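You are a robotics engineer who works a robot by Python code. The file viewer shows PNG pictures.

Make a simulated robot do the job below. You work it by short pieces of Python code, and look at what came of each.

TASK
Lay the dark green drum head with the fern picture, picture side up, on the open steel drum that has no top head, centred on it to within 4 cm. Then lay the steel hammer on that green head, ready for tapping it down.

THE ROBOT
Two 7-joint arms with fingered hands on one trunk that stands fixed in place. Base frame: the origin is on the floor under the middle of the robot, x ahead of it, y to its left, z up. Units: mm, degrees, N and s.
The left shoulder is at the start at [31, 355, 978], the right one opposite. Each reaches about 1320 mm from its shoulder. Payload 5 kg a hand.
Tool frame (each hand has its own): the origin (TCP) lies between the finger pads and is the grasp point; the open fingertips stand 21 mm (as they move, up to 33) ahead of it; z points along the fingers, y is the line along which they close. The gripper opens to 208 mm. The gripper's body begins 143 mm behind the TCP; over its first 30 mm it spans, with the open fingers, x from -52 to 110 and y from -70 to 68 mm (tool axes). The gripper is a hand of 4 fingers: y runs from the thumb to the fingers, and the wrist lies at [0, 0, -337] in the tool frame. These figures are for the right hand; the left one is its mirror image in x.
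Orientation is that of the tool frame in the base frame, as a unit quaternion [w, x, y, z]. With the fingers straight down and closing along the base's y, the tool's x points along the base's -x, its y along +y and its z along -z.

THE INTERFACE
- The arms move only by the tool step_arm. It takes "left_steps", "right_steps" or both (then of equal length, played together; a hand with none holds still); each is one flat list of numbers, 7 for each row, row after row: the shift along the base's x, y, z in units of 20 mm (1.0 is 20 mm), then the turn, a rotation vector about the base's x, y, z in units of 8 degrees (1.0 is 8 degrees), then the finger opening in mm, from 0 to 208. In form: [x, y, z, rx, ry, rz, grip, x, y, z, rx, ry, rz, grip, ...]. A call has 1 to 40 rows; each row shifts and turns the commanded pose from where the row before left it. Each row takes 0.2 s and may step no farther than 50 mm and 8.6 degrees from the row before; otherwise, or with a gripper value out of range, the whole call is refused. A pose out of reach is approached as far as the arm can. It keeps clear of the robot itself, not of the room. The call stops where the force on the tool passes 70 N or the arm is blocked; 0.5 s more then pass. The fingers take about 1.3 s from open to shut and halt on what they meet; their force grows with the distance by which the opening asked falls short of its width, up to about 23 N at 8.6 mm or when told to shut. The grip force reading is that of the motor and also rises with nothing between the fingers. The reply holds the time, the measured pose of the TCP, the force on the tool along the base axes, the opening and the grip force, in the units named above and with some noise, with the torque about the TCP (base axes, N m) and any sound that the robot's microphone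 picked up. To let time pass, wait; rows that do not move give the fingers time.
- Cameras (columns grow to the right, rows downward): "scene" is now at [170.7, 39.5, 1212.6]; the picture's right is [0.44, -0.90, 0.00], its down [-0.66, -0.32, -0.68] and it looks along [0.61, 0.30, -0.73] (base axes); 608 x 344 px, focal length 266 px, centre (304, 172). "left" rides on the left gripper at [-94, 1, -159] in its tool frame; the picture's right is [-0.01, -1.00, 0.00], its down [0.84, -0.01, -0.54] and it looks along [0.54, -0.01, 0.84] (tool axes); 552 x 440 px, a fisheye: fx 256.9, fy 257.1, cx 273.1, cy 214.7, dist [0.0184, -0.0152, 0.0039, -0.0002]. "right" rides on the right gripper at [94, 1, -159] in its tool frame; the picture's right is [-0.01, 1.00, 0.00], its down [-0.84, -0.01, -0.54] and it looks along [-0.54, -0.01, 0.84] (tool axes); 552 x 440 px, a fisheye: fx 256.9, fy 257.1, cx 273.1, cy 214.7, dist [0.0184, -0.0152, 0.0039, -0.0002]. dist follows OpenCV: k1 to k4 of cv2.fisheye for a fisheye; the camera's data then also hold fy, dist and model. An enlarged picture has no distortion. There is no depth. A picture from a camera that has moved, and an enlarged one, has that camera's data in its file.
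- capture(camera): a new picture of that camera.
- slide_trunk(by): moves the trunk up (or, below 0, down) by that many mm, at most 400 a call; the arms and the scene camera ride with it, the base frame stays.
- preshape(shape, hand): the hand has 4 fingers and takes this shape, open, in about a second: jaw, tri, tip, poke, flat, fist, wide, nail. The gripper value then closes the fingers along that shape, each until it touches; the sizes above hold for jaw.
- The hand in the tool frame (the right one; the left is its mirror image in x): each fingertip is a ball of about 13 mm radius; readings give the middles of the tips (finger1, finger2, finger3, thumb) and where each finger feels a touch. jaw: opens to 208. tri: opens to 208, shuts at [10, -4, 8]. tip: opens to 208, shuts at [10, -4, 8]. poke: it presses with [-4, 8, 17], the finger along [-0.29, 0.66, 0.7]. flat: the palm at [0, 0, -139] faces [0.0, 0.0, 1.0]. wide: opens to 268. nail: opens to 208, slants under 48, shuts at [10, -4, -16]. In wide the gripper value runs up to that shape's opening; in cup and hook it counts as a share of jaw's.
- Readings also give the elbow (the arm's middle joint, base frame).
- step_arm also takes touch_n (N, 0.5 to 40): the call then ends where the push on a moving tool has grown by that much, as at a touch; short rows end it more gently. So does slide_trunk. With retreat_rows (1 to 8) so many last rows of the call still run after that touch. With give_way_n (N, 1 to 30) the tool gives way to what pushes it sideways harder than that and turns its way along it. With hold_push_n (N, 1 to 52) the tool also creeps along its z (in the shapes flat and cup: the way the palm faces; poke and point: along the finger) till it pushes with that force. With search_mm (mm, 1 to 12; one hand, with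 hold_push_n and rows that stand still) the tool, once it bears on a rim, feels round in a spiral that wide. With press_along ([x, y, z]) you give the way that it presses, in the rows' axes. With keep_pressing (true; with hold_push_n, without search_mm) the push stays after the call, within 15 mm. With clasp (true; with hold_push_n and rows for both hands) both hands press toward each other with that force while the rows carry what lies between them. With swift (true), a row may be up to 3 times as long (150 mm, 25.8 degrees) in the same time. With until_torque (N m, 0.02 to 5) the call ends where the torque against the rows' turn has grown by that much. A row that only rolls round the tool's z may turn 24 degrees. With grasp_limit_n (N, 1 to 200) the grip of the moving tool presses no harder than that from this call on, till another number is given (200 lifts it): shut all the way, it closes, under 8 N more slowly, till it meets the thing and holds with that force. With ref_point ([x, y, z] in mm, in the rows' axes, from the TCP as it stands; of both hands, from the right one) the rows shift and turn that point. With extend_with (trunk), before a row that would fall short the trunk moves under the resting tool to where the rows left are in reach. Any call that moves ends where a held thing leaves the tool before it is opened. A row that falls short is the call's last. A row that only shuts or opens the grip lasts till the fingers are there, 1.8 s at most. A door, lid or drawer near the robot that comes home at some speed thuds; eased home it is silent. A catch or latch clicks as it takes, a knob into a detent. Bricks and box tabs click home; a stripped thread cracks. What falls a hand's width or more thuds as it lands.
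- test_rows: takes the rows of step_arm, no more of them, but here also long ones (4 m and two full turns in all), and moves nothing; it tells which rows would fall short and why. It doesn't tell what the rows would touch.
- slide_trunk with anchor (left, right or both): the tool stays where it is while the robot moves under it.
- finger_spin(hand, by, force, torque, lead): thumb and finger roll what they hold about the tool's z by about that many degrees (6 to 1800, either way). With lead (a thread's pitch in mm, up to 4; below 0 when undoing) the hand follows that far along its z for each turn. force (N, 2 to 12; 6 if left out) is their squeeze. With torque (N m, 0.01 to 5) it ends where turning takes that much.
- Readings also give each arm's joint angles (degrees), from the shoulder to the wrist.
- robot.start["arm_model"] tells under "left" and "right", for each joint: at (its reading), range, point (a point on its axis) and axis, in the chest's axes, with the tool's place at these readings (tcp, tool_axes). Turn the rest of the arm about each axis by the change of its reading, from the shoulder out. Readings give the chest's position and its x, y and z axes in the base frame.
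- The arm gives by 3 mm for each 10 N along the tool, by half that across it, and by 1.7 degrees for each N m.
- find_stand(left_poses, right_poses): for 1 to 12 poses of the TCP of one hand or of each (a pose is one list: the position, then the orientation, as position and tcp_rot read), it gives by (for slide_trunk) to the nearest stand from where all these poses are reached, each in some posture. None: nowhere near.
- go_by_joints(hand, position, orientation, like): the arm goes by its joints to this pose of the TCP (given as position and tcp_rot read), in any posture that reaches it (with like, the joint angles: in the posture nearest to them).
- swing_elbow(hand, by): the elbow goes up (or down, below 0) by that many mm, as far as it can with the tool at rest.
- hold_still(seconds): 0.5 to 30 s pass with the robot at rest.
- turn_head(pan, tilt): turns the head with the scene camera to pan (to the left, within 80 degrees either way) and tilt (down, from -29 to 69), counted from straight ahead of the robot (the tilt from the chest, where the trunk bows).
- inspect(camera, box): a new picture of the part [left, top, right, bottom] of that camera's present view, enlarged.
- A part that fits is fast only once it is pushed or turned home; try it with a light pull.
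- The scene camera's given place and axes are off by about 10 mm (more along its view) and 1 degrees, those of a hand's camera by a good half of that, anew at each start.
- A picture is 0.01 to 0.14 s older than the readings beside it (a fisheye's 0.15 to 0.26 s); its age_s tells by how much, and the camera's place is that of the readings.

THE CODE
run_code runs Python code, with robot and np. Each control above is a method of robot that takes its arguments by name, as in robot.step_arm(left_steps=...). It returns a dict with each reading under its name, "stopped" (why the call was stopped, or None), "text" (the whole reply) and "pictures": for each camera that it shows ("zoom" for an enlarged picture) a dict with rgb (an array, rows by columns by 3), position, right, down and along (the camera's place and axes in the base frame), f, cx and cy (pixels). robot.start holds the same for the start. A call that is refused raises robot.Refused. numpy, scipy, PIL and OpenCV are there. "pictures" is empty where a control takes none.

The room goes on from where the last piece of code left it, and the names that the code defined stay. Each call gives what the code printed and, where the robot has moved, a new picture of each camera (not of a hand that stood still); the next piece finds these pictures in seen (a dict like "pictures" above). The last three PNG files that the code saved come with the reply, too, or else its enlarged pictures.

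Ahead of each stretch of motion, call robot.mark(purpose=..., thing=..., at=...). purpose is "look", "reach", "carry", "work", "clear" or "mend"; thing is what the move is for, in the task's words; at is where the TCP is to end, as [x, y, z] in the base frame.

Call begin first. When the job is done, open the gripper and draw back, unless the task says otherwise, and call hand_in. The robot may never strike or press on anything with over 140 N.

Request:
begin()

```text
The code runs in /workdir/runs/start0.
time_s: 0.0
left_position: [653.4, 578.7, 593.3]
left_tcp_rot: [0.0, -0.202, 0.979, 0.0]
left_contact_force: [-0.4, 0.1, 0.4]
left_ft_torque: [0.02, 0.0, 0.01]
left_width: 207.5
left_gripper_force: 0.1
left_shape: jaw
left_fingertips: [[-28.8, 116.6, 8.5], [29.1, 116.8, 8.1], [29.1, -116.8, 8.5], [-29.0, -117.1, 7.8]]
left_joint angles: [51.2, 62.0, -41.8, 104.1, -105.5, 104.0, -34.5]
left_elbow: [246.3, 792.8, 826.2]
right_position: [777.9, -0.7, 695.3]
right_tcp_rot: [0.0, -0.202, 0.979, 0.0]
right_contact_force: [-0.6, -0.1, 0.0]
right_ft_torque: [-0.02, -0.02, -0.02]
right_width: 207.8
right_gripper_force: 0.1
right_shape: jaw
right_fingertips: [[28.5, 115.7, 9.0], [-29.0, 116.7, 9.0], [-28.8, -116.1, 9.0], [29.7, -117.1, 7.5]]
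right_joint angles: [75.5, 3.2, -55.4, 73.7, 61.6, -115.2, -54.6]
right_elbow: [524.4, -356.4, 848.3]
trunk travel left (down, up): [-357.0, 264.0]
chest position: [11.1, 0.2, 979.4]
chest axes: [[0.999, 0.0, -0.0445], [0.0, 1.0, 0.0], [0.0445, 0.0, 0.999]]
head pan, tilt: [26.0, 47.0]
at 0 s; pictures: scene, right, left
```

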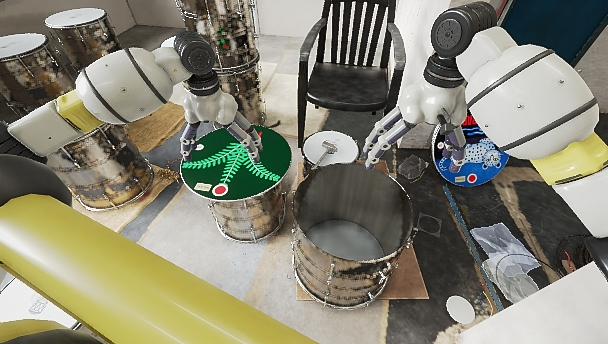

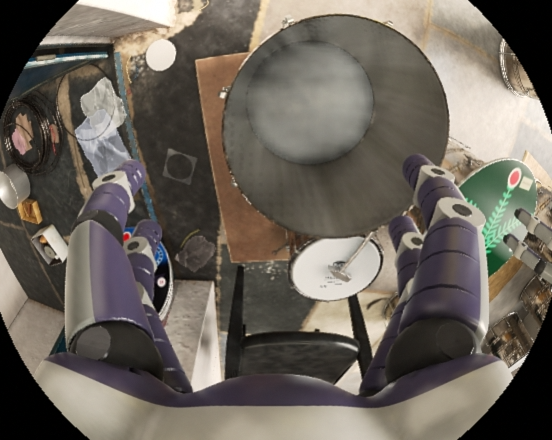

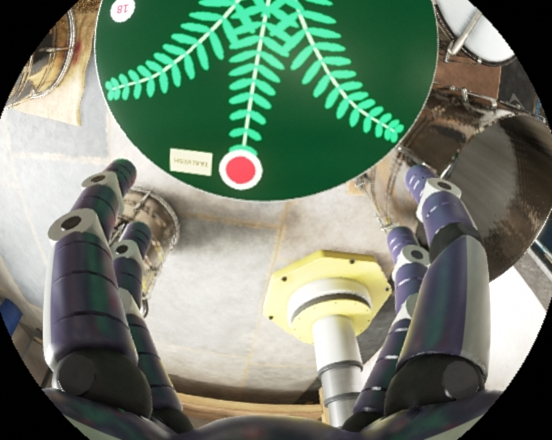

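```python
from PIL import Image
import os
print(os.getcwd())
for k,v in robot.start.items():
    if k not in ('pictures','text'): print(k,v)
for k,p in robot.start['pictures'].items():
    print(k,{a:b for a,b in p.items() if a!='rgb'})
z1=robot.inspect(camera='scene',box=[160,110,310,250])
z2=robot.inspect(camera='scene',box=[280,115,430,315])
z3=robot.inspect(camera='scene',box=[295,120,365,180])
for z in (z1,z2,z3):
    p=z['pictures']['zoom'];print(p['rgb'].shape,{a:b for a,b in p.items() if a!='rgb'})
```

```text
/workdir/runs/start0
stopped None
time_s 0.0
left_position [653.4, 578.7, 593.3]
left_tcp_rot [0.0, -0.202, 0.979, 0.0]
left_contact_force [-0.4, 0.1, 0.4]
left_ft_torque [0.02, 0.0, 0.01]
left_width 207.5
left_gripper_force 0.1
left_shape jaw
left_fingertips [[-28.8, 116.6, 8.5], [29.1, 116.8, 8.1], [29.1, -116.8, 8.5], [-29.0, -117.1, 7.8]]
left_joint angles [51.2, 62.0, -41.8, 104.1, -105.5, 104.0, -34.5]
left_elbow [246.3, 792.8, 826.2]
right_position [777.9, -0.7, 695.3]
right_tcp_rot [0.0, -0.202, 0.979, 0.0]
right_contact_force [-0.6, -0.1, 0.0]
right_ft_torque [-0.02, -0.02, -0.02]
right_width 207.8
right_gripper_force 0.1
right_shape jaw
right_fingertips [[28.5, 115.7, 9.0], [-29.0, 116.7, 9.0], [-28.8, -116.1, 9.0], [29.7, -117.1, 7.5]]
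right_joint angles [75.5, 3.2, -55.4, 73.7, 61.6, -115.2, -54.6]
right_elbow [524.4, -356.4, 848.3]
trunk travel left (down, up) [-357.0, 264.0]
chest position [11.1, 0.2, 979.4]
chest axes [[0.999, 0.0, -0.0445], [0.0, 1.0, 0.0], [0.0445, 0.0, 0.999]]
head pan, tilt [26.0, 47.0]
arm_model {'left': {'at': [51.17, 61.98, -41.77, 104.06, -105.52, 103.95, -34.46], 'range': [[-66.0, 170.0], [-23.0, 147.0], [-147.0, 147.0], [2.0, 144.0], [-164.0, 164.0], [-115.0, 115.0], [-172.0, 172.0]], 'point': [[20.0, 268.6, 0.0], [20.0, 355.3, 0.0], [76.0, 490.3, -45.0], [240.9, 793.6, -142.2], [384.2, 744.6, -109.1], [643.1, 578.9, -20.4], [645.5, 578.9, -75.3]], 'axis': [[0.0, -1.0, 0.0], [0.6271, 0.0, 0.779], [-0.3659, -0.8828, 0.2945], [0.0953, -0.3504, -0.9318], [-0.8091, 0.518, -0.2775], [0.5332, 0.8457, 0.0238], [-0.0446, 0.0, 0.999]], 'slides': [False, False, False, False, False, False, False], 'tcp': [658.1, 578.9, -357.2], 'tool_axes': [[-0.9176, -0.3953, -0.0409], [-0.3949, 0.9185, -0.0176], [0.0446, 0.0, -0.999]]}, 'right': {'at': [75.47, 3.23, -55.42, 73.69, 61.63, -115.17, -54.62], 'range': [[-66.0, 170.0], [-23.0, 147.0], [-147.0, 147.0], [2.0, 144.0], [-164.0, 164.0], [-115.0, 115.0], [-172.0, 172.0]], 'point': [[20.0, -268.6, 0.0], [20.0, -355.3, 0.0], [167.8, -363.9, -38.3], [519.5, -353.5, -107.7], [619.9, -247.7, -55.2], [764.3, -0.4, 87.4], [766.7, -0.4, 32.5]], 'axis': [[0.0, -1.0, 0.0], [-0.251, 0.0, -0.968], [0.9665, -0.0564, -0.2506], [0.1756, -0.5666, 0.805], [0.4512, 0.7731, 0.4457], [0.8533, -0.52, 0.0381], [0.0445, -0.0001, -0.999]], 'slides': [False, False, False, False, False, False, False], 'tcp': [779.3, -0.4, -249.4], 'tool_axes': [[-0.9176, -0.3954, -0.0409], [-0.395, 0.9185, -0.0177], [0.0445, -0.0001, -0.999]]}}
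scene {'position': array([ 170.7,   39.5, 1212.6]), 'right': array([ 0.4385, -0.8987,  0.    ]), 'down': array([-0.657 , -0.3206, -0.6823]), 'along': array([ 0.6132,  0.2992, -0.7311]), 'f': 265.7, 'cx': 304.0, 'cy': 172.0, 'age_s': 0.04}
right {'position': array([691.9, -36.9, 853.4]), 'right': array([-0.3828,  0.9239, -0.    ]), 'down': array([0.7788, 0.3228, 0.5378]), 'along': array([ 0.4968,  0.2059, -0.843 ]), 'f': 256.9, 'cx': 273.1, 'cy': 214.7, 'fy': 257.1, 'dist': array([ 0.0184, -0.0152,  0.0039, -0.0002]), 'model': 'fisheye', 'age_s': 0.215}
left {'position': array([739.6, 617.5, 751.8]), 'right': array([ 4.083e-01, -9.129e-01,  2.000e-04]), 'down': array([-0.7687, -0.3437,  0.5393]), 'along': array([-0.4922, -0.2204, -0.8421]), 'f': 256.9, 'cx': 273.1, 'cy': 214.7, 'fy': 257.1, 'dist': array([ 0.0184, -0.0152,  0.0039, -0.0002]), 'model': 'fisheye', 'age_s': 0.221}
(344, 608, 3) {'position': array([ 170.7,   39.5, 1212.6]), 'right': array([ 0.4385, -0.8987,  0.    ]), 'down': array([-0.657 , -0.3206, -0.6823]), 'along': array([ 0.6132,  0.2992, -0.7311]), 'f': 652.9, 'cx': 473.5, 'cy': 152.3, 'age_s': 0.04}
(344, 608, 3) {'position': array([ 170.7,   39.5, 1212.6]), 'right': array([ 0.4385, -0.8987,  0.    ]), 'down': array([-0.657 , -0.3206, -0.6823]), 'along': array([ 0.6132,  0.2992, -0.7311]), 'f': 457.1, 'cx': 216.3, 'cy': 98.0, 'age_s': 0.04}
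(344, 608, 3) {'position': array([ 170.7,   39.5, 1212.6]), 'right': array([ 0.4385, -0.8987,  0.    ]), 'down': array([-0.657 , -0.3206, -0.6823]), 'along': array([ 0.6132,  0.2992, -0.7311]), 'f': 1523.5, 'cx': 154.9, 'cy': 298.1, 'age_s': 0.04}
at 0 s; pictures: 002_zoom.png, 003_zoom.png, 004_zoom.png
```

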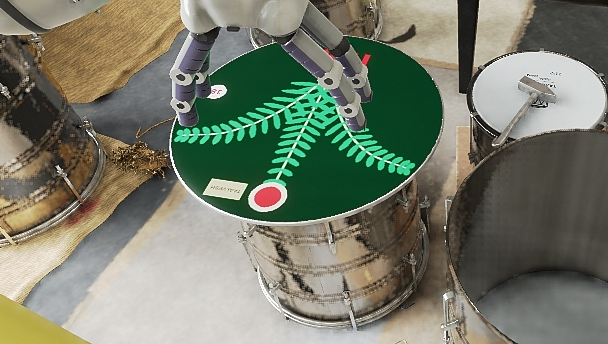

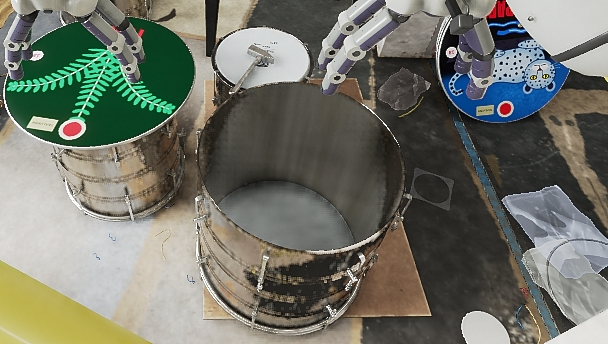

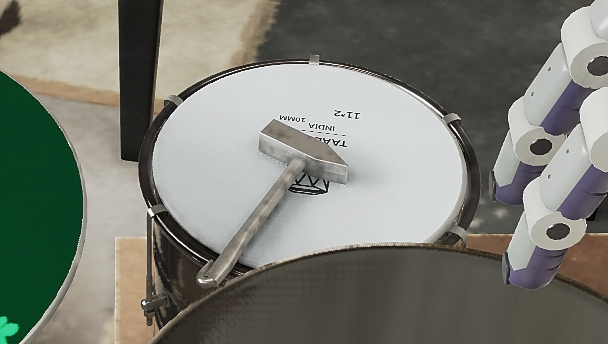

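```python
import cv2
from scipy.spatial.transform import Rotation as Rot
from scipy.optimize import least_squares
def ray(p,u,v):
    if p.get('model')=='fisheye':
        x=(u-p['cx'])/p['f']; y=(v-p['cy'])/p['fy']
        td=np.hypot(x,y); k=p['dist']; t=td
        for _ in range(20):
            t=td/(1+k[0]*t**2+k[1]*t**4+k[2]*t**6+k[3]*t**8)
        s=np.sin(t)/max(td,1e-9)
        d=np.array([x*s,y*s,np.cos(t)])
    else:
        d=np.array([(u-p['cx'])/p['f'],(v-p['cy'])/p['f'],1.0])
    w=d[0]*np.array(p['right'])+d[1]*np.array(p['down'])+d[2]*np.array(p['along'])
    return w/np.linalg.norm(w)
def proj(p,P):
    P=np.atleast_2d(P)-np.array(p['position'])
    x=P@np.array(p['right']);y=P@np.array(p['down']);z=P@np.array(p['along'])
    if p.get('model')=='fisheye':
        r=np.hypot(x,y);t=np.arctan2(r,z);k=p['dist']
        td=t*(1+k[0]*t**2+k[1]*t**4+k[2]*t**6+k[3]*t**8)
        return np.stack([p['cx']+p['f']*td*x/r,p['cy']+p['fy']*td*y/r],1)
    return np.stack([p['cx']+p['f']*x/z,p['cy']+p['f']*y/z],1)
def onz(p,u,v,z):
    d=ray(p,u,v);o=np.array(p['position']);return o+d*(z-o[2])/d[2]
def tri(*obs):
    A=np.zeros((3,3));b=np.zeros(3)
    for p,u,v in obs:
        d=ray(p,u,v);M=np.eye(3)-np.outer(d,d);A+=M;b+=M@np.array(p['position'])
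    X=np.linalg.solve(A,b)
    return X,[float(np.linalg.norm(np.cross(X-np.array(p['position']),ray(p,u,v)))) for p,u,v in obs]
def save(name,rgb,s=1):
    im=Image.fromarray(np.asarray(rgb).astype(np.uint8))
    if s!=1: im=im.resize((int(im.width*s),int(im.height*s)),Image.LANCZOS)
    im.save(name)
S0=robot.start['pictures']
ZS1,ZS2,ZS3=[z['pictures']['zoom'] for z in (z1,z2,z3)]
ZR1=robot.inspect(camera='right',box=[285,220,390,305])['pictures']['zoom']
ZR2=robot.inspect(camera='right',box=[440,145,550,290])['pictures']['zoom']
ZL1=robot.inspect(camera='left',box=[425,0,530,100])['pictures']['zoom']
for p in (ZR1,ZR2,ZL1):print(p['rgb'].shape,{a:b for a,b in p.items() if a!='rgb'})
```

```text
(552, 552, 3) {'position': array([691.9, -36.9, 853.4]), 'right': array([-0.3828,  0.9239, -0.    ]), 'down': array([0.7788, 0.3228, 0.5378]), 'along': array([ 0.4968,  0.2059, -0.843 ]), 'f': 1191.0, 'cx': -55.7, 'cy': 29.0, 'age_s': 0.215}
(552, 552, 3) {'position': array([691.9, -36.9, 853.4]), 'right': array([-0.3828,  0.9239, -0.    ]), 'down': array([0.7788, 0.3228, 0.5378]), 'along': array([ 0.4968,  0.2059, -0.843 ]), 'f': 464.4, 'cx': -350.7, 'cy': 265.7, 'age_s': 0.215}
(552, 552, 3) {'position': array([739.6, 617.5, 751.8]), 'right': array([ 4.083e-01, -9.129e-01,  2.000e-04]), 'down': array([-0.7687, -0.3437,  0.5393]), 'along': array([-0.4922, -0.2204, -0.8421]), 'f': 345.3, 'cx': -188.5, 'cy': 740.2, 'age_s': 0.221}
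at 0 s; pictures: 005_zoom.png, 006_zoom.png, 007_zoom.png
```

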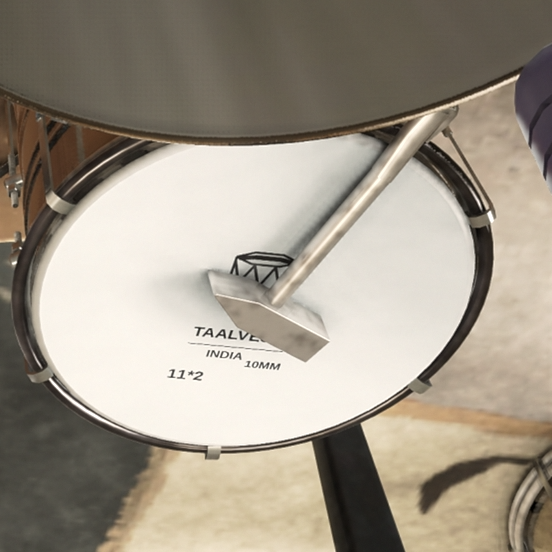

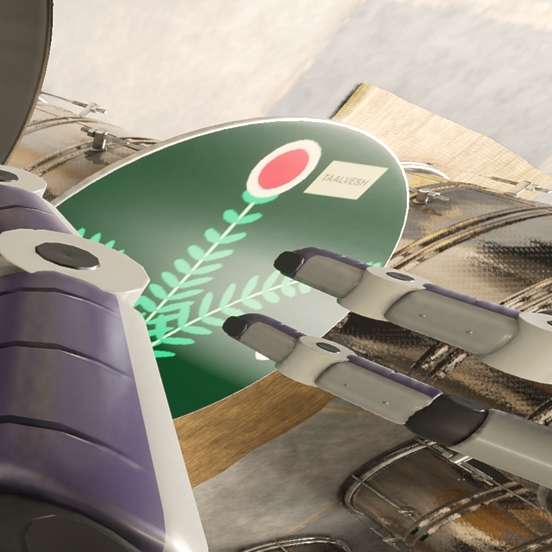

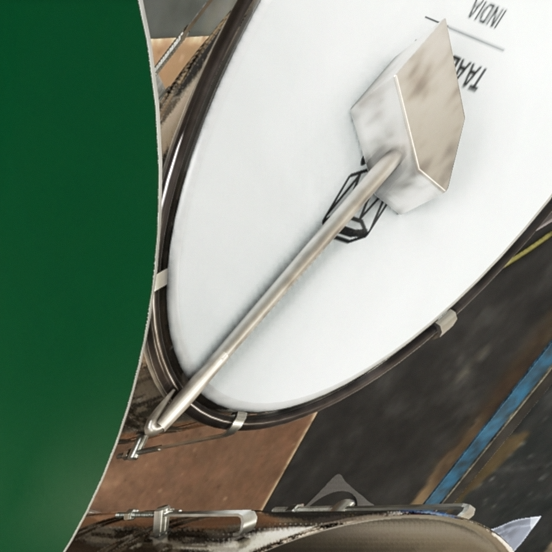

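```python
np.set_printoptions(precision=1,suppress=True)
L0,R0,C0=S0['left'],S0['right'],S0['scene']
print('red',tri((ZS1,266.5,197),(L0,240.5,169),(ZR2,284,169)))
print('red',tri((ZS1,266.5,197),(L0,240.5,169)))
print('red',tri((L0,240.5,169),(ZR2,284,169)))
print('label',tri((ZS1,225.5,189),(L0,191,162),(ZR2,346,180)))
print('handle end',tri((ZS3,205,278),(ZR1,449,112),(ZL1,153,428)))
print('head corner',tri((ZS3,259,133),(ZR1,329,341),(ZL1,396,77)))
print('head corner2',tri((ZS3,273,119),(ZR1,305,362),(ZL1,445,19)))
print('head peen',tri((ZS3,348,166),(ZR1,215,292),(ZL1,447,191)))
print('handle junction',tri((ZS3,298,163),(ZR1,277,298),(ZL1,395,160)))
save('a.png',R0['rgb'],2);save('b.png',L0['rgb'],2);save('c.png',ZS2['rgb'],2)
```

```text
red (array([603. , 603.8, 423.9]), [4.839638347699746, 4.723247738274978, 6.654209389485139])
red (array([601.4, 603.6, 432.1]), [0.006626354638227072, 0.006626354638655841])
red (array([601.5, 602.5, 420.1]), [4.9081469305678604, 4.908146930567841])
label (array([587. , 671.5, 424.9]), [4.4622855570065205, 5.090017842065833, 6.756107318745368])
handle end (array([935.9, 364.4, 338.7]), [6.557051911544819, 6.686771229747873, 7.1848164843249736])
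head corner (array([1097.8,  385.9,  356.5]), [7.983943862875539, 6.276706321854767, 4.801626274754792])
head corner2 (array([1119.1,  382.2,  356.7]), [8.043169197691187, 6.101466043359146, 4.7763515410564095])
head peen (array([1089.3,  303. ,  357.2]), [7.675148854166271, 5.8433177240012, 4.598143025618499])
handle junction (array([1086.7,  345.2,  348.2]), [7.351973415685453, 5.813832273969876, 3.3283208706147387])
at 0 s; pictures: a.png, b.png, c.png
```

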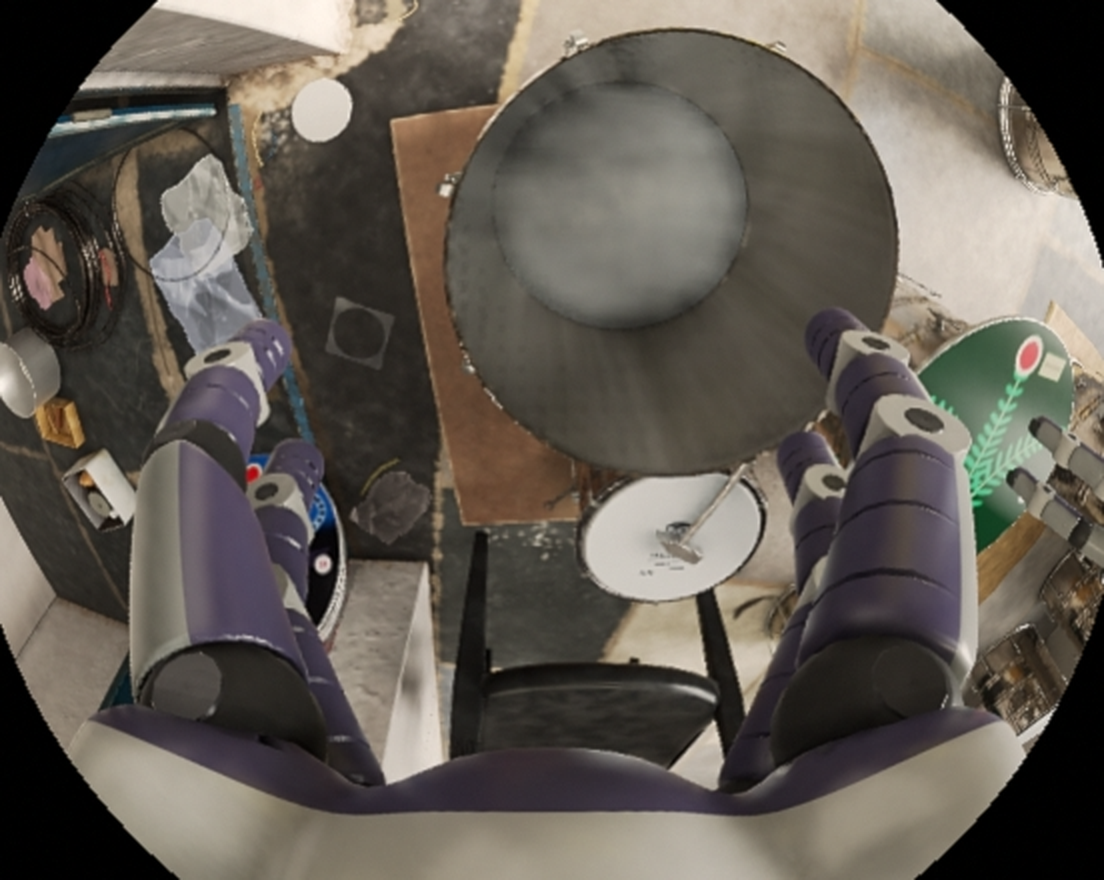

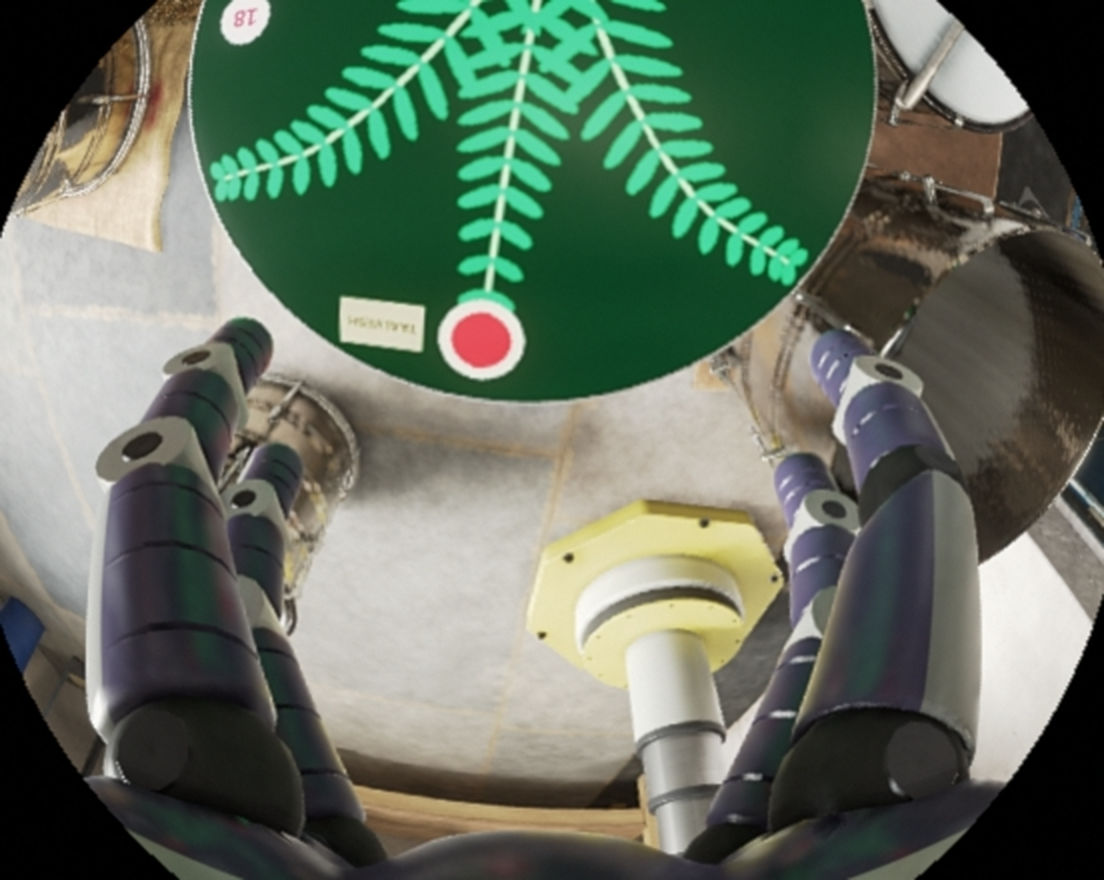

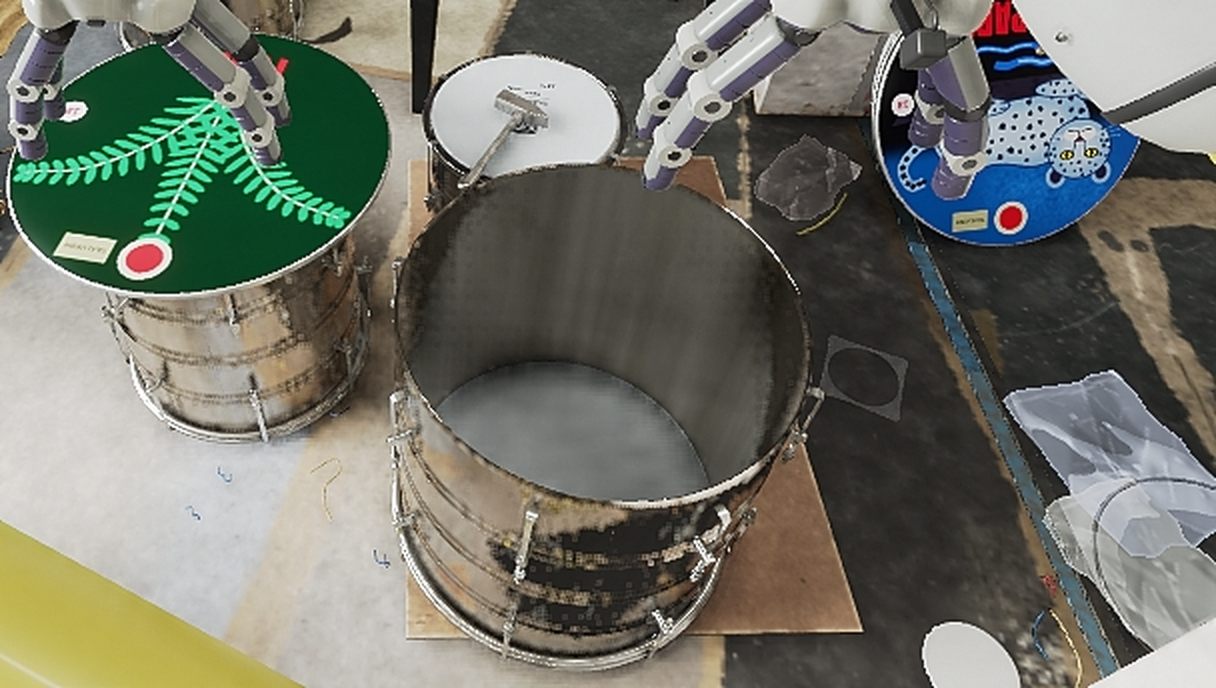

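```python
def half(l): return [((u-0.5)/2,(v-0.5)/2) for u,v in l]
gL=half([(191,80),(197,150),(215,215),(260,290),(330,350),(430,390),(540,403),(640,388),(720,350),(800,282),(850,200),(876,90),(865,10),(205,5)])
gS=[(170.5,145),(180,175),(210,203),(250,219),(290,223),(340,215),(390,192),(425,160),(443,115),(432,78),(400,51),(360,38),(240,55)]
gR=[(100,175),(150,148),(200,130),(270,118),(330,122),(380,143),(405,180),(406,220),(390,260),(260,381),(200,408)]
oR=half([(690,29),(780,52),(850,112),(890,190),(897,260),(886,320),(800,425),(740,461),(660,474),(580,460),(510,415),(462,345),(445,270),(458,190),(495,115),(555,62),(620,35)])
oS=half([(396,310),(412,245),(460,195),(530,168),(590,162),(700,193),(760,240),(800,305),(809,370),(790,435),(740,483),(660,505),(580,497),(500,465),(440,415),(408,362)])
def fitc(pts):
    pts=np.array(pts)[:,:2]
    A=np.c_[2*pts,np.ones(len(pts))];b=(pts**2).sum(1)
    s=np.linalg.lstsq(A,b,rcond=None)[0];r=np.sqrt(s[2]+s[0]**2+s[1]**2)
    return s[:2],round(r,1),round(np.std(np.linalg.norm(pts-s[:2],axis=1)),1)
for z in (415,425,435,445):
    print('green',z,[fitc([onz(p,u,v,z) for u,v in g]) for p,g in ((L0,gL),(ZS1,gS),(ZR2,gR))])
for z in (460,480,500,520,540):
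    print('open',z,[fitc([onz(p,u,v,z) for u,v in g]) for p,g in ((R0,oR),(ZS2,oS))])
ZS4=robot.inspect(camera='scene',box=[190,160,300,250])['pictures']['zoom']
ZS5=robot.inspect(camera='scene',box=[172,150,232,200])['pictures']['zoom']
ZR3=robot.inspect(camera='right',box=[430,130,520,210])['pictures']['zoom']
```

```text
green 415 [(array([775.4, 648.4]), np.float64(238.8), np.float64(1.7)), (array([792.7, 663.8]), np.float64(233.9), np.float64(1.4)), (array([787.7, 651.9]), np.float64(236.1), np.float64(1.9))]
green 425 [(array([774.4, 647.5]), np.float64(231.7), np.float64(1.6)), (array([784.9, 656. ]), np.float64(230.9), np.float64(1.4)), (array([785.5, 636.2]), np.float64(230.8), np.float64(1.8))]
green 435 [(array([773.3, 646.6]), np.float64(224.6), np.float64(1.6)), (array([777.1, 648.2]), np.float64(228.0), np.float64(1.4)), (array([783.3, 620.5]), np.float64(225.4), np.float64(1.8))]
green 445 [(array([772.3, 645.7]), np.float64(217.5), np.float64(1.5)), (array([769.3, 640.3]), np.float64(225.1), np.float64(1.4)), (array([781.1, 604.7]), np.float64(220.0), np.float64(1.7))]
open 460 [(array([744.6, 111.7]), np.float64(196.9), np.float64(1.7)), (array([738.4, 128.2]), np.float64(206.5), np.float64(2.7))]
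open 480 [(array([741.9, 104.2]), np.float64(186.9), np.float64(1.6)), (array([723.3, 125.8]), np.float64(201.0), np.float64(2.6))]
open 500 [(array([739.2,  96.6]), np.float64(176.9), np.float64(1.5)), (array([708.2, 123.5]), np.float64(195.6), np.float64(2.6))]
open 520 [(array([736.5,  89. ]), np.float64(166.9), np.float64(1.4)), (array([693.2, 121.1]), np.float64(190.1), np.float64(2.5))]
open 540 [(array([733.8,  81.5]), np.float64(156.9), np.float64(1.4)), (array([678.1, 118.7]), np.float64(184.6), np.float64(2.4))]
at 0 s; pictures: 008_zoom.png, 009_zoom.png, 010_zoom.png
```

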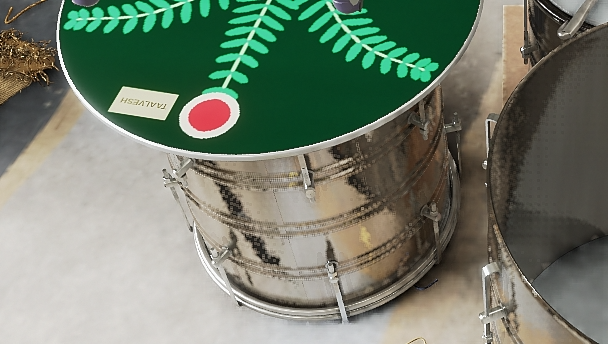

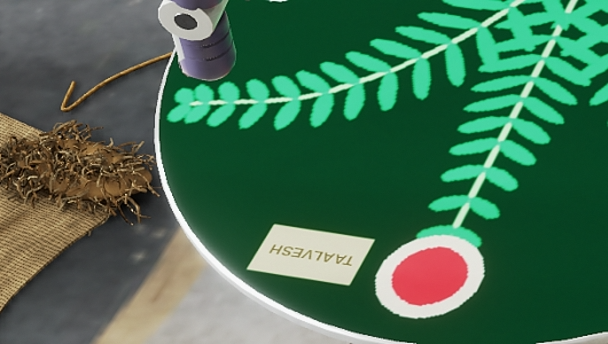

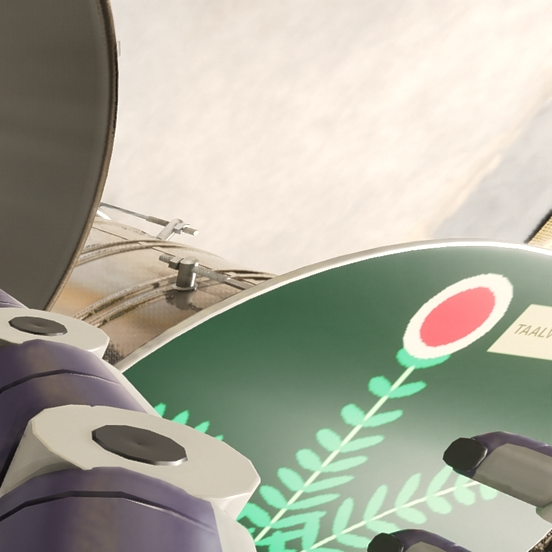

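```python
def adj(p,d):
    # d: shift (camera axes, mm) and rotation (camera axes, deg)
    q=dict(p);M=np.stack([p['right'],p['down'],p['along']],1).astype(float)
    q['position']=np.array(p['position'])+M@d[:3]
    M2=M@Rot.from_rotvec(np.radians(d[3:6])).as_matrix()
    q['right'],q['down'],q['along']=M2[:,0],M2[:,1],M2[:,2]
    return q
pts=[
 [('s',ZS1,266.5,197),('l',L0,240.5,169),('r',ZR2,284,169),('s',ZS5,430,276),('r',ZR3,458,316)],
 [('s',ZS1,225.5,189),('l',L0,191,162),('r',ZR2,346,180),('s',ZS5,311,255)],
 [('s',ZS3,205,278),('r',ZR1,449,112),('l',ZL1,153,428)],
 [('s',ZS3,259,133),('r',ZR1,329,341),('l',ZL1,396,77)],
 [('s',ZS3,273,119),('r',ZR1,305,362),('l',ZL1,445,19)],
 [('s',ZS3,348,166),('r',ZR1,207,269),('l',ZL1,447,191)],
 [('s',ZS3,298,163),('r',ZR1,277,298),('l',ZL1,395,160)],
 [('s',ZS3,314,58),('r',ZR1,213,452)],
 [('s',ZS3,173,100),('r',ZR1,420,385)],
 [('s',ZS3,155,210),('r',ZR1,481,219),('l',ZL1,161,279)],
 [('s',ZS3,452,118),('r',ZR1,40,376)],
 [('s',ZS3,457,232),('r',ZR1,59,203),('l',ZL1,446,320)],
 [('s',ZS2,431,316),('r',R0,195.5,59.5)],
 [('s',ZS2,433,189),('r',R0,179.5,166)],
 [('s',C0,460,309),('r',R0,161,54.5)],
]
for o in pts: print(tri(*[x[1:] for x in o]))
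circ=[[('l',L0,gL),('s',ZS1,gS),('r',ZR2,gR)],[('r',R0,oR),('s',ZS2,oS)]]
x0=np.r_[np.zeros(18),[780,645,425,230],[750,125,430,214],np.concatenate([tri(*[x[1:] for x in o])[0] for o in pts])]
ci={'s':0,'l':6,'r':12}
def res(x):
    r=[]
    r+=list(x[0:6]/np.array([6,6,10,.6,.6,.6]));r+=list(x[6:12]/np.array([3.5,3.5,5,.35,.35,.35]));r+=list(x[12:18]/np.array([3.5,3.5,5,.35,.35,.35]))
    for i,cc in enumerate(circ):
        c=x[18+4*i:22+4*i]
        for k,p,g in cc:
            q=adj(p,x[ci[k]:ci[k]+6])
            for u,v in g: r.append((np.linalg.norm(onz(q,u,v,c[2])[:2]-c[:2])-c[3])/3)
    for i,o in enumerate(pts):
        X=x[26+3*i:29+3*i]
        for k,p,u,v in o:
            q=adj(p,x[ci[k]:ci[k]+6]);d=ray(q,u,v);w=X-q['position'];w/=np.linalg.norm(w)
            r+=list(np.cross(d,w)/0.002)
    r.append((x[26+2]-x[20])/1);r.append((x[29+2]-x[20])/1);r.append(x[26+13*3+2]/3)
    return np.array(r)
sol=least_squares(res,x0,loss='soft_l1');x=sol.x
np.set_printoptions(precision=2)
print(x[:18].reshape(3,6));print(x[18:26].reshape(2,4));print(x[26:].reshape(-1,3));print(np.sqrt(np.mean(sol.fun**2)))
CAL={'s':x[:6],'l':x[6:12],'r':x[12:18]}
q=adj(ZS4,CAL['s'])
hoop=[(193,238),(203,272),(235,303),(280,318),(330,321),(385,307),(430,275),(455,230),(459,195)]
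for z in (0,15,30):print(z,fitc([onz(q,u,v,z) for u,v in hoop]))
```

```text
(array([604.3, 604.3, 422.4]), [5.180092583834796, 6.510970398574723, 5.2368502450496, 4.414830147012458, 5.664642564302818])
(array([587.3, 672. , 426. ]), [3.2635686888044475, 4.952180645947876, 7.7318772969703735, 2.961772707349186])
(array([935.9, 364.4, 338.7]), [6.557051911544819, 6.686771229747873, 7.1848164843249736])
(array([1097.8,  385.9,  356.5]), [7.983943862875539, 6.276706321854767, 4.801626274754792])
(array([1119.1,  382.2,  356.7]), [8.043169197691187, 6.101466043359146, 4.7763515410564095])
(array([1089.3,  300.5,  351.6]), [12.672355647005304, 11.47204407820558, 1.8514377566881757])
(array([1086.7,  345.2,  348.2]), [7.351973415685453, 5.813832273969876, 3.3283208706147387])
(array([1271.6,  408.7,  307.9]), [3.5121075985722965, 3.512107598572343])
(array([1155.1,  501.2,  310. ]), [3.210499127443613, 3.210499127443858])
(array([998.8, 435.2, 330.8]), [8.499411557482292, 6.870332390186625, 4.392690881263597])
(array([1247.6,  263.3,  306.8]), [2.9150398678816942, 2.915039867881364])
(array([1080.2,  201.8,  332.5]), [7.239775896662342, 6.171498739054869, 5.266508459200197])
(array([ 746.5, -276.5,   10.9]), [2.238951575870516, 2.238951575870535])
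(array([1118.5, -223.3,   22.5]), [1.0658018365603688, 1.0658018365603372])
(array([ 760. , -397.8,   13.8]), [1.3360837351308492, 1.3360837351307215])
[[ 0.08  8.16 -4.3  -0.02  0.29  0.16]
 [ 2.93 -2.6   1.56  0.06  0.27 -0.34]
 [ 3.13  1.56 -7.52  0.35 -0.14 -0.03]]
[[778.23 645.24 423.81 230.55]
 [742.61 121.38 442.14 209.74]]
[[ 601.38  600.01  423.45]
 [ 584.72  668.04  423.84]
 [ 935.06  363.02  335.26]
 [1098.71  384.26  352.92]
 [1120.2   380.63  352.91]
 [1092.4   299.39  348.88]
 [1088.43  343.61  344.73]
 [1240.27  388.8   330.28]
 [1133.    482.5   327.28]
 [ 998.91  432.77  328.61]
 [1214.42  247.48  332.66]
 [1083.47  199.48  326.43]
 [ 739.56 -285.12    3.92]
 [1125.44 -234.53    0.02]
 [ 753.42 -408.63    5.08]]
0.7441701551801508
0 (array([781.54, 648.65]), np.float64(188.3), np.float64(2.4))
15 (array([773.87, 641.05]), np.float64(186.0), np.float64(2.3))
30 (array([766.2 , 633.45]), np.float64(183.6), np.float64(2.3))
at 0 s; pictures: none, as the robot has not moved
```

```python
def quat(M):
    q=Rot.from_matrix(M).as_quat();return [float(q[3]),float(q[0]),float(q[1]),float(q[2])]
def mat(q): return Rot.from_quat([q[1],q[2],q[3],q[0]]).as_matrix()
A=np.array([778,645,424.]);B=np.array([743,121,442.])
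def clasp_pose(C,psi,hand,gam,rad=215,dz=-10,flip=False):
    # psi: direction (deg) from the right hand to the left hand; gam: inward lean of the fingers
    a=np.array([np.cos(np.radians(psi)),np.sin(np.radians(psi)),0])
    out=a if hand=='left' else -a
    g=np.radians(gam)
    z=-out*np.sin(g)+np.array([0,0,-np.cos(g)])
    xo=out*np.cos(g)+np.array([0,0,-np.sin(g)])  # outward side of the hand
    x=xo if hand=='right' else -xo
    if flip:x=-x
    M=np.stack([x,np.cross(z,x),z],1)
    inner=C+out*rad+np.array([0,0,dz])   # middle between the two inner tips
    tcp=inner+29*xo-8*z
    return tcp,M
def P7(t,M): return [float(v) for v in t]+quat(M)
for psi in (70,80,90,100):
  for gl,gr in ((10,30),(20,20),(15,25),(10,10)):
    L=[P7(*clasp_pose(C,psi,'left',gl)) for C in (A,A+[0,0,80],B,B+[0,0,60])]
    R=[P7(*clasp_pose(C,psi,'right',gr)) for C in (A,A+[0,0,80],B,B+[0,0,60])]
    r=robot.find_stand(left_poses=L,right_poses=R)
    print(psi,gl,gr,r['text'][:200])
Cq=adj(C0,CAL['s'])
for n,(u,v) in dict(d1base=(113,180),d1front=(120,208),stackbase=(232,128),chairleg=(301,148),chairleg2=(391,172)).items(): print(n,onz(Cq,u,v,0))
for z in (400,500,600,700):print(z,onz(Cq,15,45,z),onz(Cq,75,18,z),onz(Cq,545,285,z),onz(Cq,305,48,z))
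Z=robot.inspect(camera='scene',box=[0,0,200,220])
Z=robot.inspect(camera='scene',box=[260,0,460,180])
Z=robot.inspect(camera='scene',box=[215,180,265,210]);ZS6=Z['pictures']['zoom']
```

```text
70 10 30 by: None
70 20 20 by: None
70 15 25 by: None
70 10 10 by: None
80 10 30 by: None
80 20 20 by: None
80 15 25 by: None
80 10 10 by: None
90 10 30 by: None
90 20 20 by: None
90 15 25 by: None
90 10 10 by: None
100 10 30 by: None
100 20 20 by: None
100 15 25 by: None
100 10 10 by: None
d1base [ 618.51 1534.1     0.  ]
d1front [ 493.81 1319.61    0.  ]
stackbase [1349.12 1191.96    0.  ]
chairleg [1372.93  638.03    0.  ]
chairleg2 [1416.67   34.66    0.  ]
400 [1074.23 2873.29  400.  ] [1658.01 3048.66  400.  ] [ 741.49 -487.37  400.  ] [1975.41  897.95  400.  ]
500 [ 961.73 2523.02  500.  ] [1473.45 2676.75  500.  ] [ 670.05 -422.83  500.  ] [1751.67  791.5   500.  ]
600 [ 849.22 2172.76  600.  ] [1288.89 2304.84  600.  ] [ 598.62 -358.29  600.  ] [1527.93  685.05  600.  ]
700 [ 736.71 1822.49  700.  ] [1104.32 1932.93  700.  ] [ 527.18 -293.75  700.  ] [1304.19  578.6   700.  ]
at 0 s; pictures: scene, 027_zoom.png, 028_zoom.png, 029_zoom.png
```

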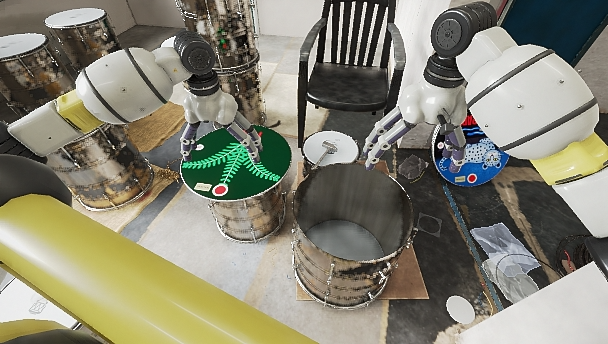

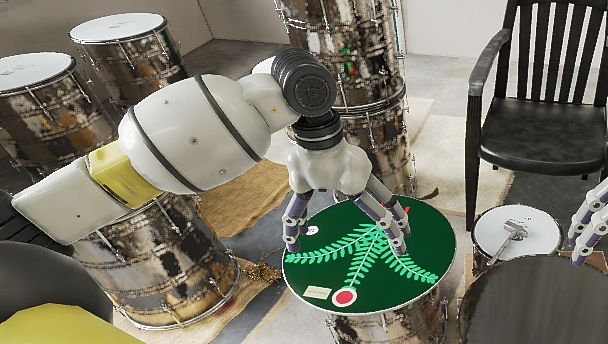

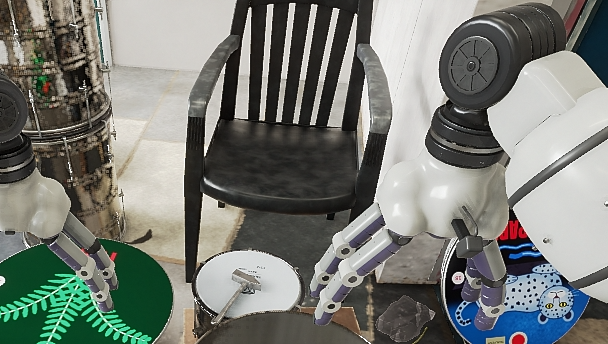

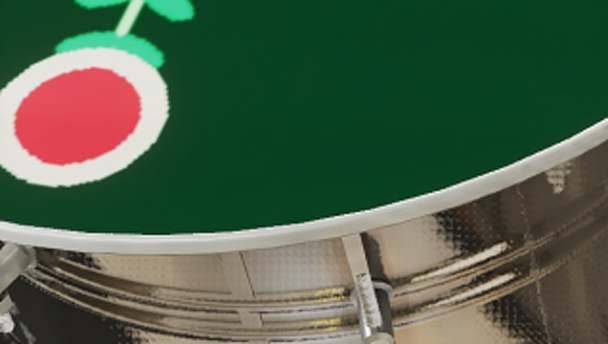

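```python
for nm,C in (('A',A),('B',B)):
  for hand in ('left','right'):
    for psi in (80,90,100):
      o=[]
      for g in (0,10,20,30,40):
        r=robot.find_stand(**{hand+'_poses':[P7(*clasp_pose(C,psi,hand,g))]})
        o.append(r['by'])
      print(nm,hand,psi,o)
print({k:v for k,v in r.items() if k!='pictures'})
```

```text
A left 80 [-300.0, -300.0, None, None, None]
A left 90 [-300.0, -300.0, -300.0, None, None]
A left 100 [-300.0, -300.0, -300.0, -300.0, None]
A right 80 [None, None, None, -300.0, -300.0]
A right 90 [None, None, None, -300.0, -300.0]
A right 100 [None, None, None, None, -300.0]
B left 80 [0.0, -100.0, -100.0, -200.0, -200.0]
B left 90 [0.0, 0.0, 0.0, 0.0, -100.0]
B left 100 [0.0, 0.0, 0.0, 0.0, 0.0]
B right 80 [0.0, 0.0, 0.0, 0.0, 0.0]
B right 90 [0.0, 0.0, 0.0, 0.0, 0.0]
B right 100 [-100.0, -100.0, -100.0, -100.0, -200.0]
{'stopped': None, 'text': 'by: -200.0', 'by': -200.0}
at 0 s; pictures: scene
```

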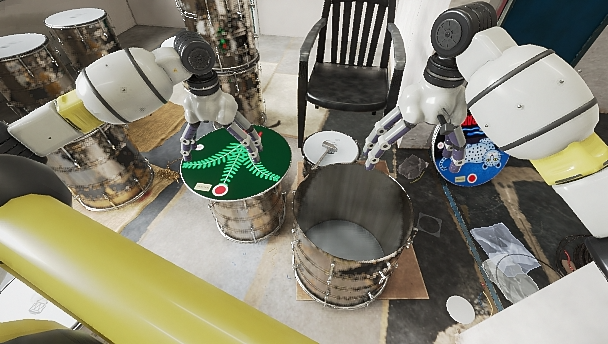

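```python
AM=robot.start['arm_model']
def fk(hand,q,cp,cM):
    m=AM[hand];T=np.eye(4);P=[]
    for i in range(7):
        a=np.array(m['axis'][i],float);a/=np.linalg.norm(a);p=np.array(m['point'][i],float)
        P.append(T[:3,:3]@p+T[:3,3])
        Rm=Rot.from_rotvec(a*np.radians(q[i]-m['at'][i])).as_matrix()
        Ti=np.eye(4);Ti[:3,:3]=Rm;Ti[:3,3]=p-Rm@p;T=T@Ti
    t=T[:3,:3]@np.array(m['tcp'])+T[:3,3];M=T[:3,:3]@np.array(m['tool_axes']).T
    return cp+cM@t,cM@M,np.array([cp+cM@p for p in P])
cp0=np.array(robot.start['chest position']);cM0=np.array(robot.start['chest axes']).T
for h in ('left','right'):
    t,M,P=fk(h,robot.start[h+'_joint angles'],cp0,cM0);print(t,quat(M));print(P)
def totool(P,t,M): return (np.array(P)-t)@M
tR=np.array(robot.start['right_position']);MR=mat(robot.start['right_tcp_rot'])
tL=np.array(robot.start['left_position']);ML=mat(robot.start['left_tcp_rot'])
def onplane(p,u,v,t,M,xx):
    o=totool(p['position'],t,M);d=ray(p,u,v)@M;return o+d*(xx-o[0])/d[0]
for n,(u,v,xx) in dict(dip=(875,343,42),pip=(922,420,42),dipT=(217,355,42),dip2=(830,483,-16),dipT2=(266,492,-16),mcpT=(188,685,42),mcp=(905,680,42)).items():
    print(n,onplane(R0,u/2,v/2,tR,MR,xx))
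Z=robot.inspect(camera='scene',box=[355,90,445,180])
Z=robot.inspect(camera='scene',box=[175,85,275,170])
Z=robot.inspect(camera='right',box=[370,140,510,300])
```

```text
[652.25 579.13 593.49] [-0.00020522121331449056, -0.20115488852918587, 0.9795593576528487, 0.000365430982376348]
[[ 31.08 268.8  978.51]
 [ 31.08 355.5  978.51]
 [ 85.01 490.53 931.12]
 [245.4  793.88 826.82]
 [389.99 744.79 853.53]
 [652.46 578.91 930.62]
 [652.39 578.95 875.67]]
[778.55   0.04 696.19] [0.0003688843801579998, -0.20183782884114093, 0.9794188637271736, -0.00021011515997063142]
[[  31.08 -268.4   978.51]
 [  31.08 -355.1   978.51]
 [ 177.06 -363.62  933.75]
 [ 525.36 -353.04  848.96]
 [ 627.91 -247.21  897.06]
 [ 778.29    0.1  1033.32]
 [ 778.28    0.09  978.37]]
dip [ 42.   100.29 -30.98]
pip [ 42.    85.96 -75.58]
dipT [ 42.   -99.44 -33.68]
dip2 [-16.  103.7 -25.7]
dipT2 [ -16.   -103.87  -27.25]
mcpT [  42.    -43.91 -135.  ]
mcp [  42.     43.44 -134.89]
at 0 s; pictures: 092_zoom.png, 093_zoom.png, 094_zoom.png
```

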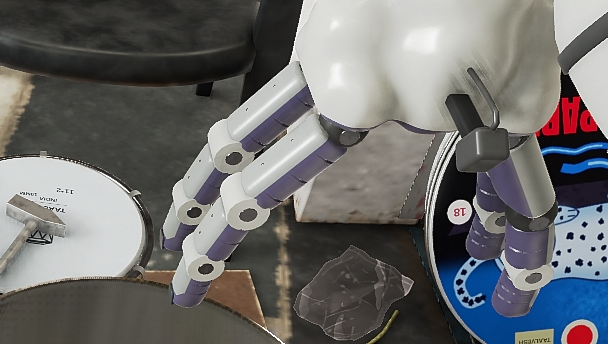

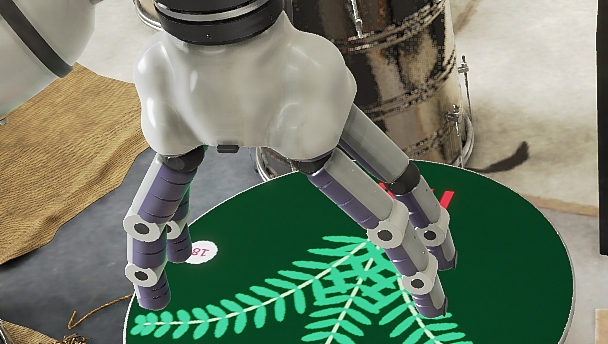

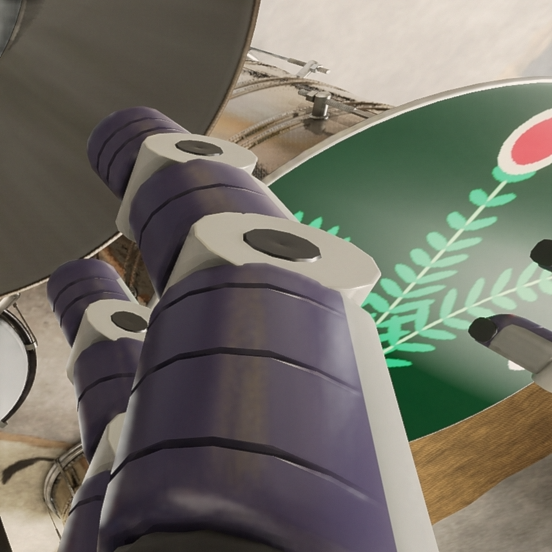

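```python
def fs(hand,poses):
    return robot.find_stand(**{hand+'_poses':poses})['by']
for psi in (75,85,95):
    o=[]
    for g in (15,20,25,30):
        o.append(fs('right',[P7(*clasp_pose(A,psi,'right',g,rad=213))]))
    print('right',psi,o)
for psi in (65,70,75,85):
    o=[]
    for g in (0,5,10,15,20):
        o.append(fs('left',[P7(*clasp_pose(A,psi,'left',g,rad=213))]))
    print('left',psi,o)
Md=mat([0,0,1,0])
for x_ in (900,950,1000,1050,1100):
    print(x_,fs('left',[P7([x_,355,342],Md)]))
def ik(hand,t,M,q0,cp,cM,w=0.02,elb=None):
    rg=np.array(AM[hand]['range'])
    def f(q):
        t2,M2,P=fk(hand,q,cp,cM)
        r=[(t2-t),np.degrees(Rot.from_matrix(M2@M.T).as_rotvec())*5,w*(q-q0)]
        if elb is not None:r.append([0.02*(P[3,2]-elb)])
        return np.concatenate(r)
    s=least_squares(f,np.clip(q0,rg[:,0]+2.1,rg[:,1]-2.1),bounds=(rg[:,0]+2,rg[:,1]-2))
    return s.x,np.linalg.norm(s.fun[:6])
qL0=np.array(robot.start['left_joint angles']);qR0=np.array(robot.start['right_joint angles'])
np.set_printoptions(precision=0)
for dz in (-200,-300,-350):
  for h,q0,g in (('left',qL0,10),('right',qR0,30)):
    for C in (A,B):
        t,M=clasp_pose(C,90,h,g,rad=213)
        q,e=ik(h,t,M,q0,cp0+[0,0,dz],cM0);print(dz,h,q,round(e,1),fk(h,q,cp0+[0,0,dz],cM0)[2][3])
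```

```text
right 75 [None, None, None, -300.0]
right 85 [None, None, None, -300.0]
right 95 [None, None, None, None]
left 65 [-300.0, None, None, None, None]
left 70 [-300.0, None, None, None, None]
left 75 [-300.0, -300.0, None, None, None]
left 85 [-300.0, -300.0, -300.0, -300.0, None]
900 -300.0
950 -300.0
1000 -300.0
1050 None
1100 None
-200 left [  74.   52.  -42.   37. -114.  103.  -21.] 0.0 [357. 740. 695.]
-200 left [  58.   39.  -39.   95. -109.  111.   41.] 0.0 [385. 657. 567.]
-200 right [  83.  -21.  -80.   36.   92.  -66. -127.] 0.2 [ 488. -138.  706.]
-200 right [  55.   27.  -41.   95.   77.  -95. -130.] 0.0 [ 417. -567.  518.]
-300 left [  82.   51.  -44.   36. -116.  109.  -20.] 0.0 [368. 738. 643.]
-300 left [  69.   41.  -44.   94. -100.  113.   45.] 0.0 [410. 670. 542.]
-300 right [  88.  -21.  -74.   38.   90.  -72. -125.] 0.1 [ 493. -139.  650.]
-300 right [  61.   25.  -37.   95.   79. -103. -125.] 0.0 [ 448. -550.  456.]
-350 left [  87.   50.  -45.   33. -118.  112.  -21.] 0.0 [377. 731. 623.]
-350 left [ 76.  42. -49.  93. -94. 113.  47.] 0.0 [418. 677. 538.]
-350 right [  93.  -21.  -78.   37.   98.  -72. -124.] 0.2 [ 494. -139.  643.]
-350 right [  64.   24.  -35.   95.   81. -106. -123.] 0.0 [ 464. -539.  429.]
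at 0 s; pictures: scene
```

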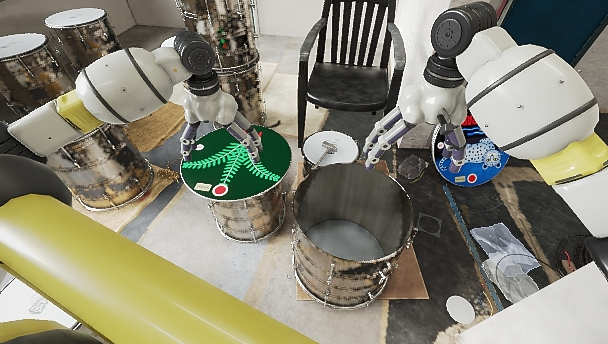

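```python
ZS7=robot.inspect(camera='scene',box=[420,200,608,344])['pictures']['zoom']
ZR4=robot.inspect(camera='right',box=[30,0,230,110])['pictures']['zoom']
ZL2=robot.inspect(camera='left',box=[400,200,552,440])['pictures']['zoom']
for p in (ZS7,ZR4,ZL2):print({a:b for a,b in p.items() if a in('f','cx','cy')})
```

```text
{'f': 634.8, 'cx': -118.2, 'cy': -66.9}
{'f': 280.8, 'cx': 602.1, 'cy': 602.1}
{'f': 246.1, 'cx': 24.0, 'cy': 24.0}
at 0 s; pictures: 133_zoom.png, 134_zoom.png, 135_zoom.png
```

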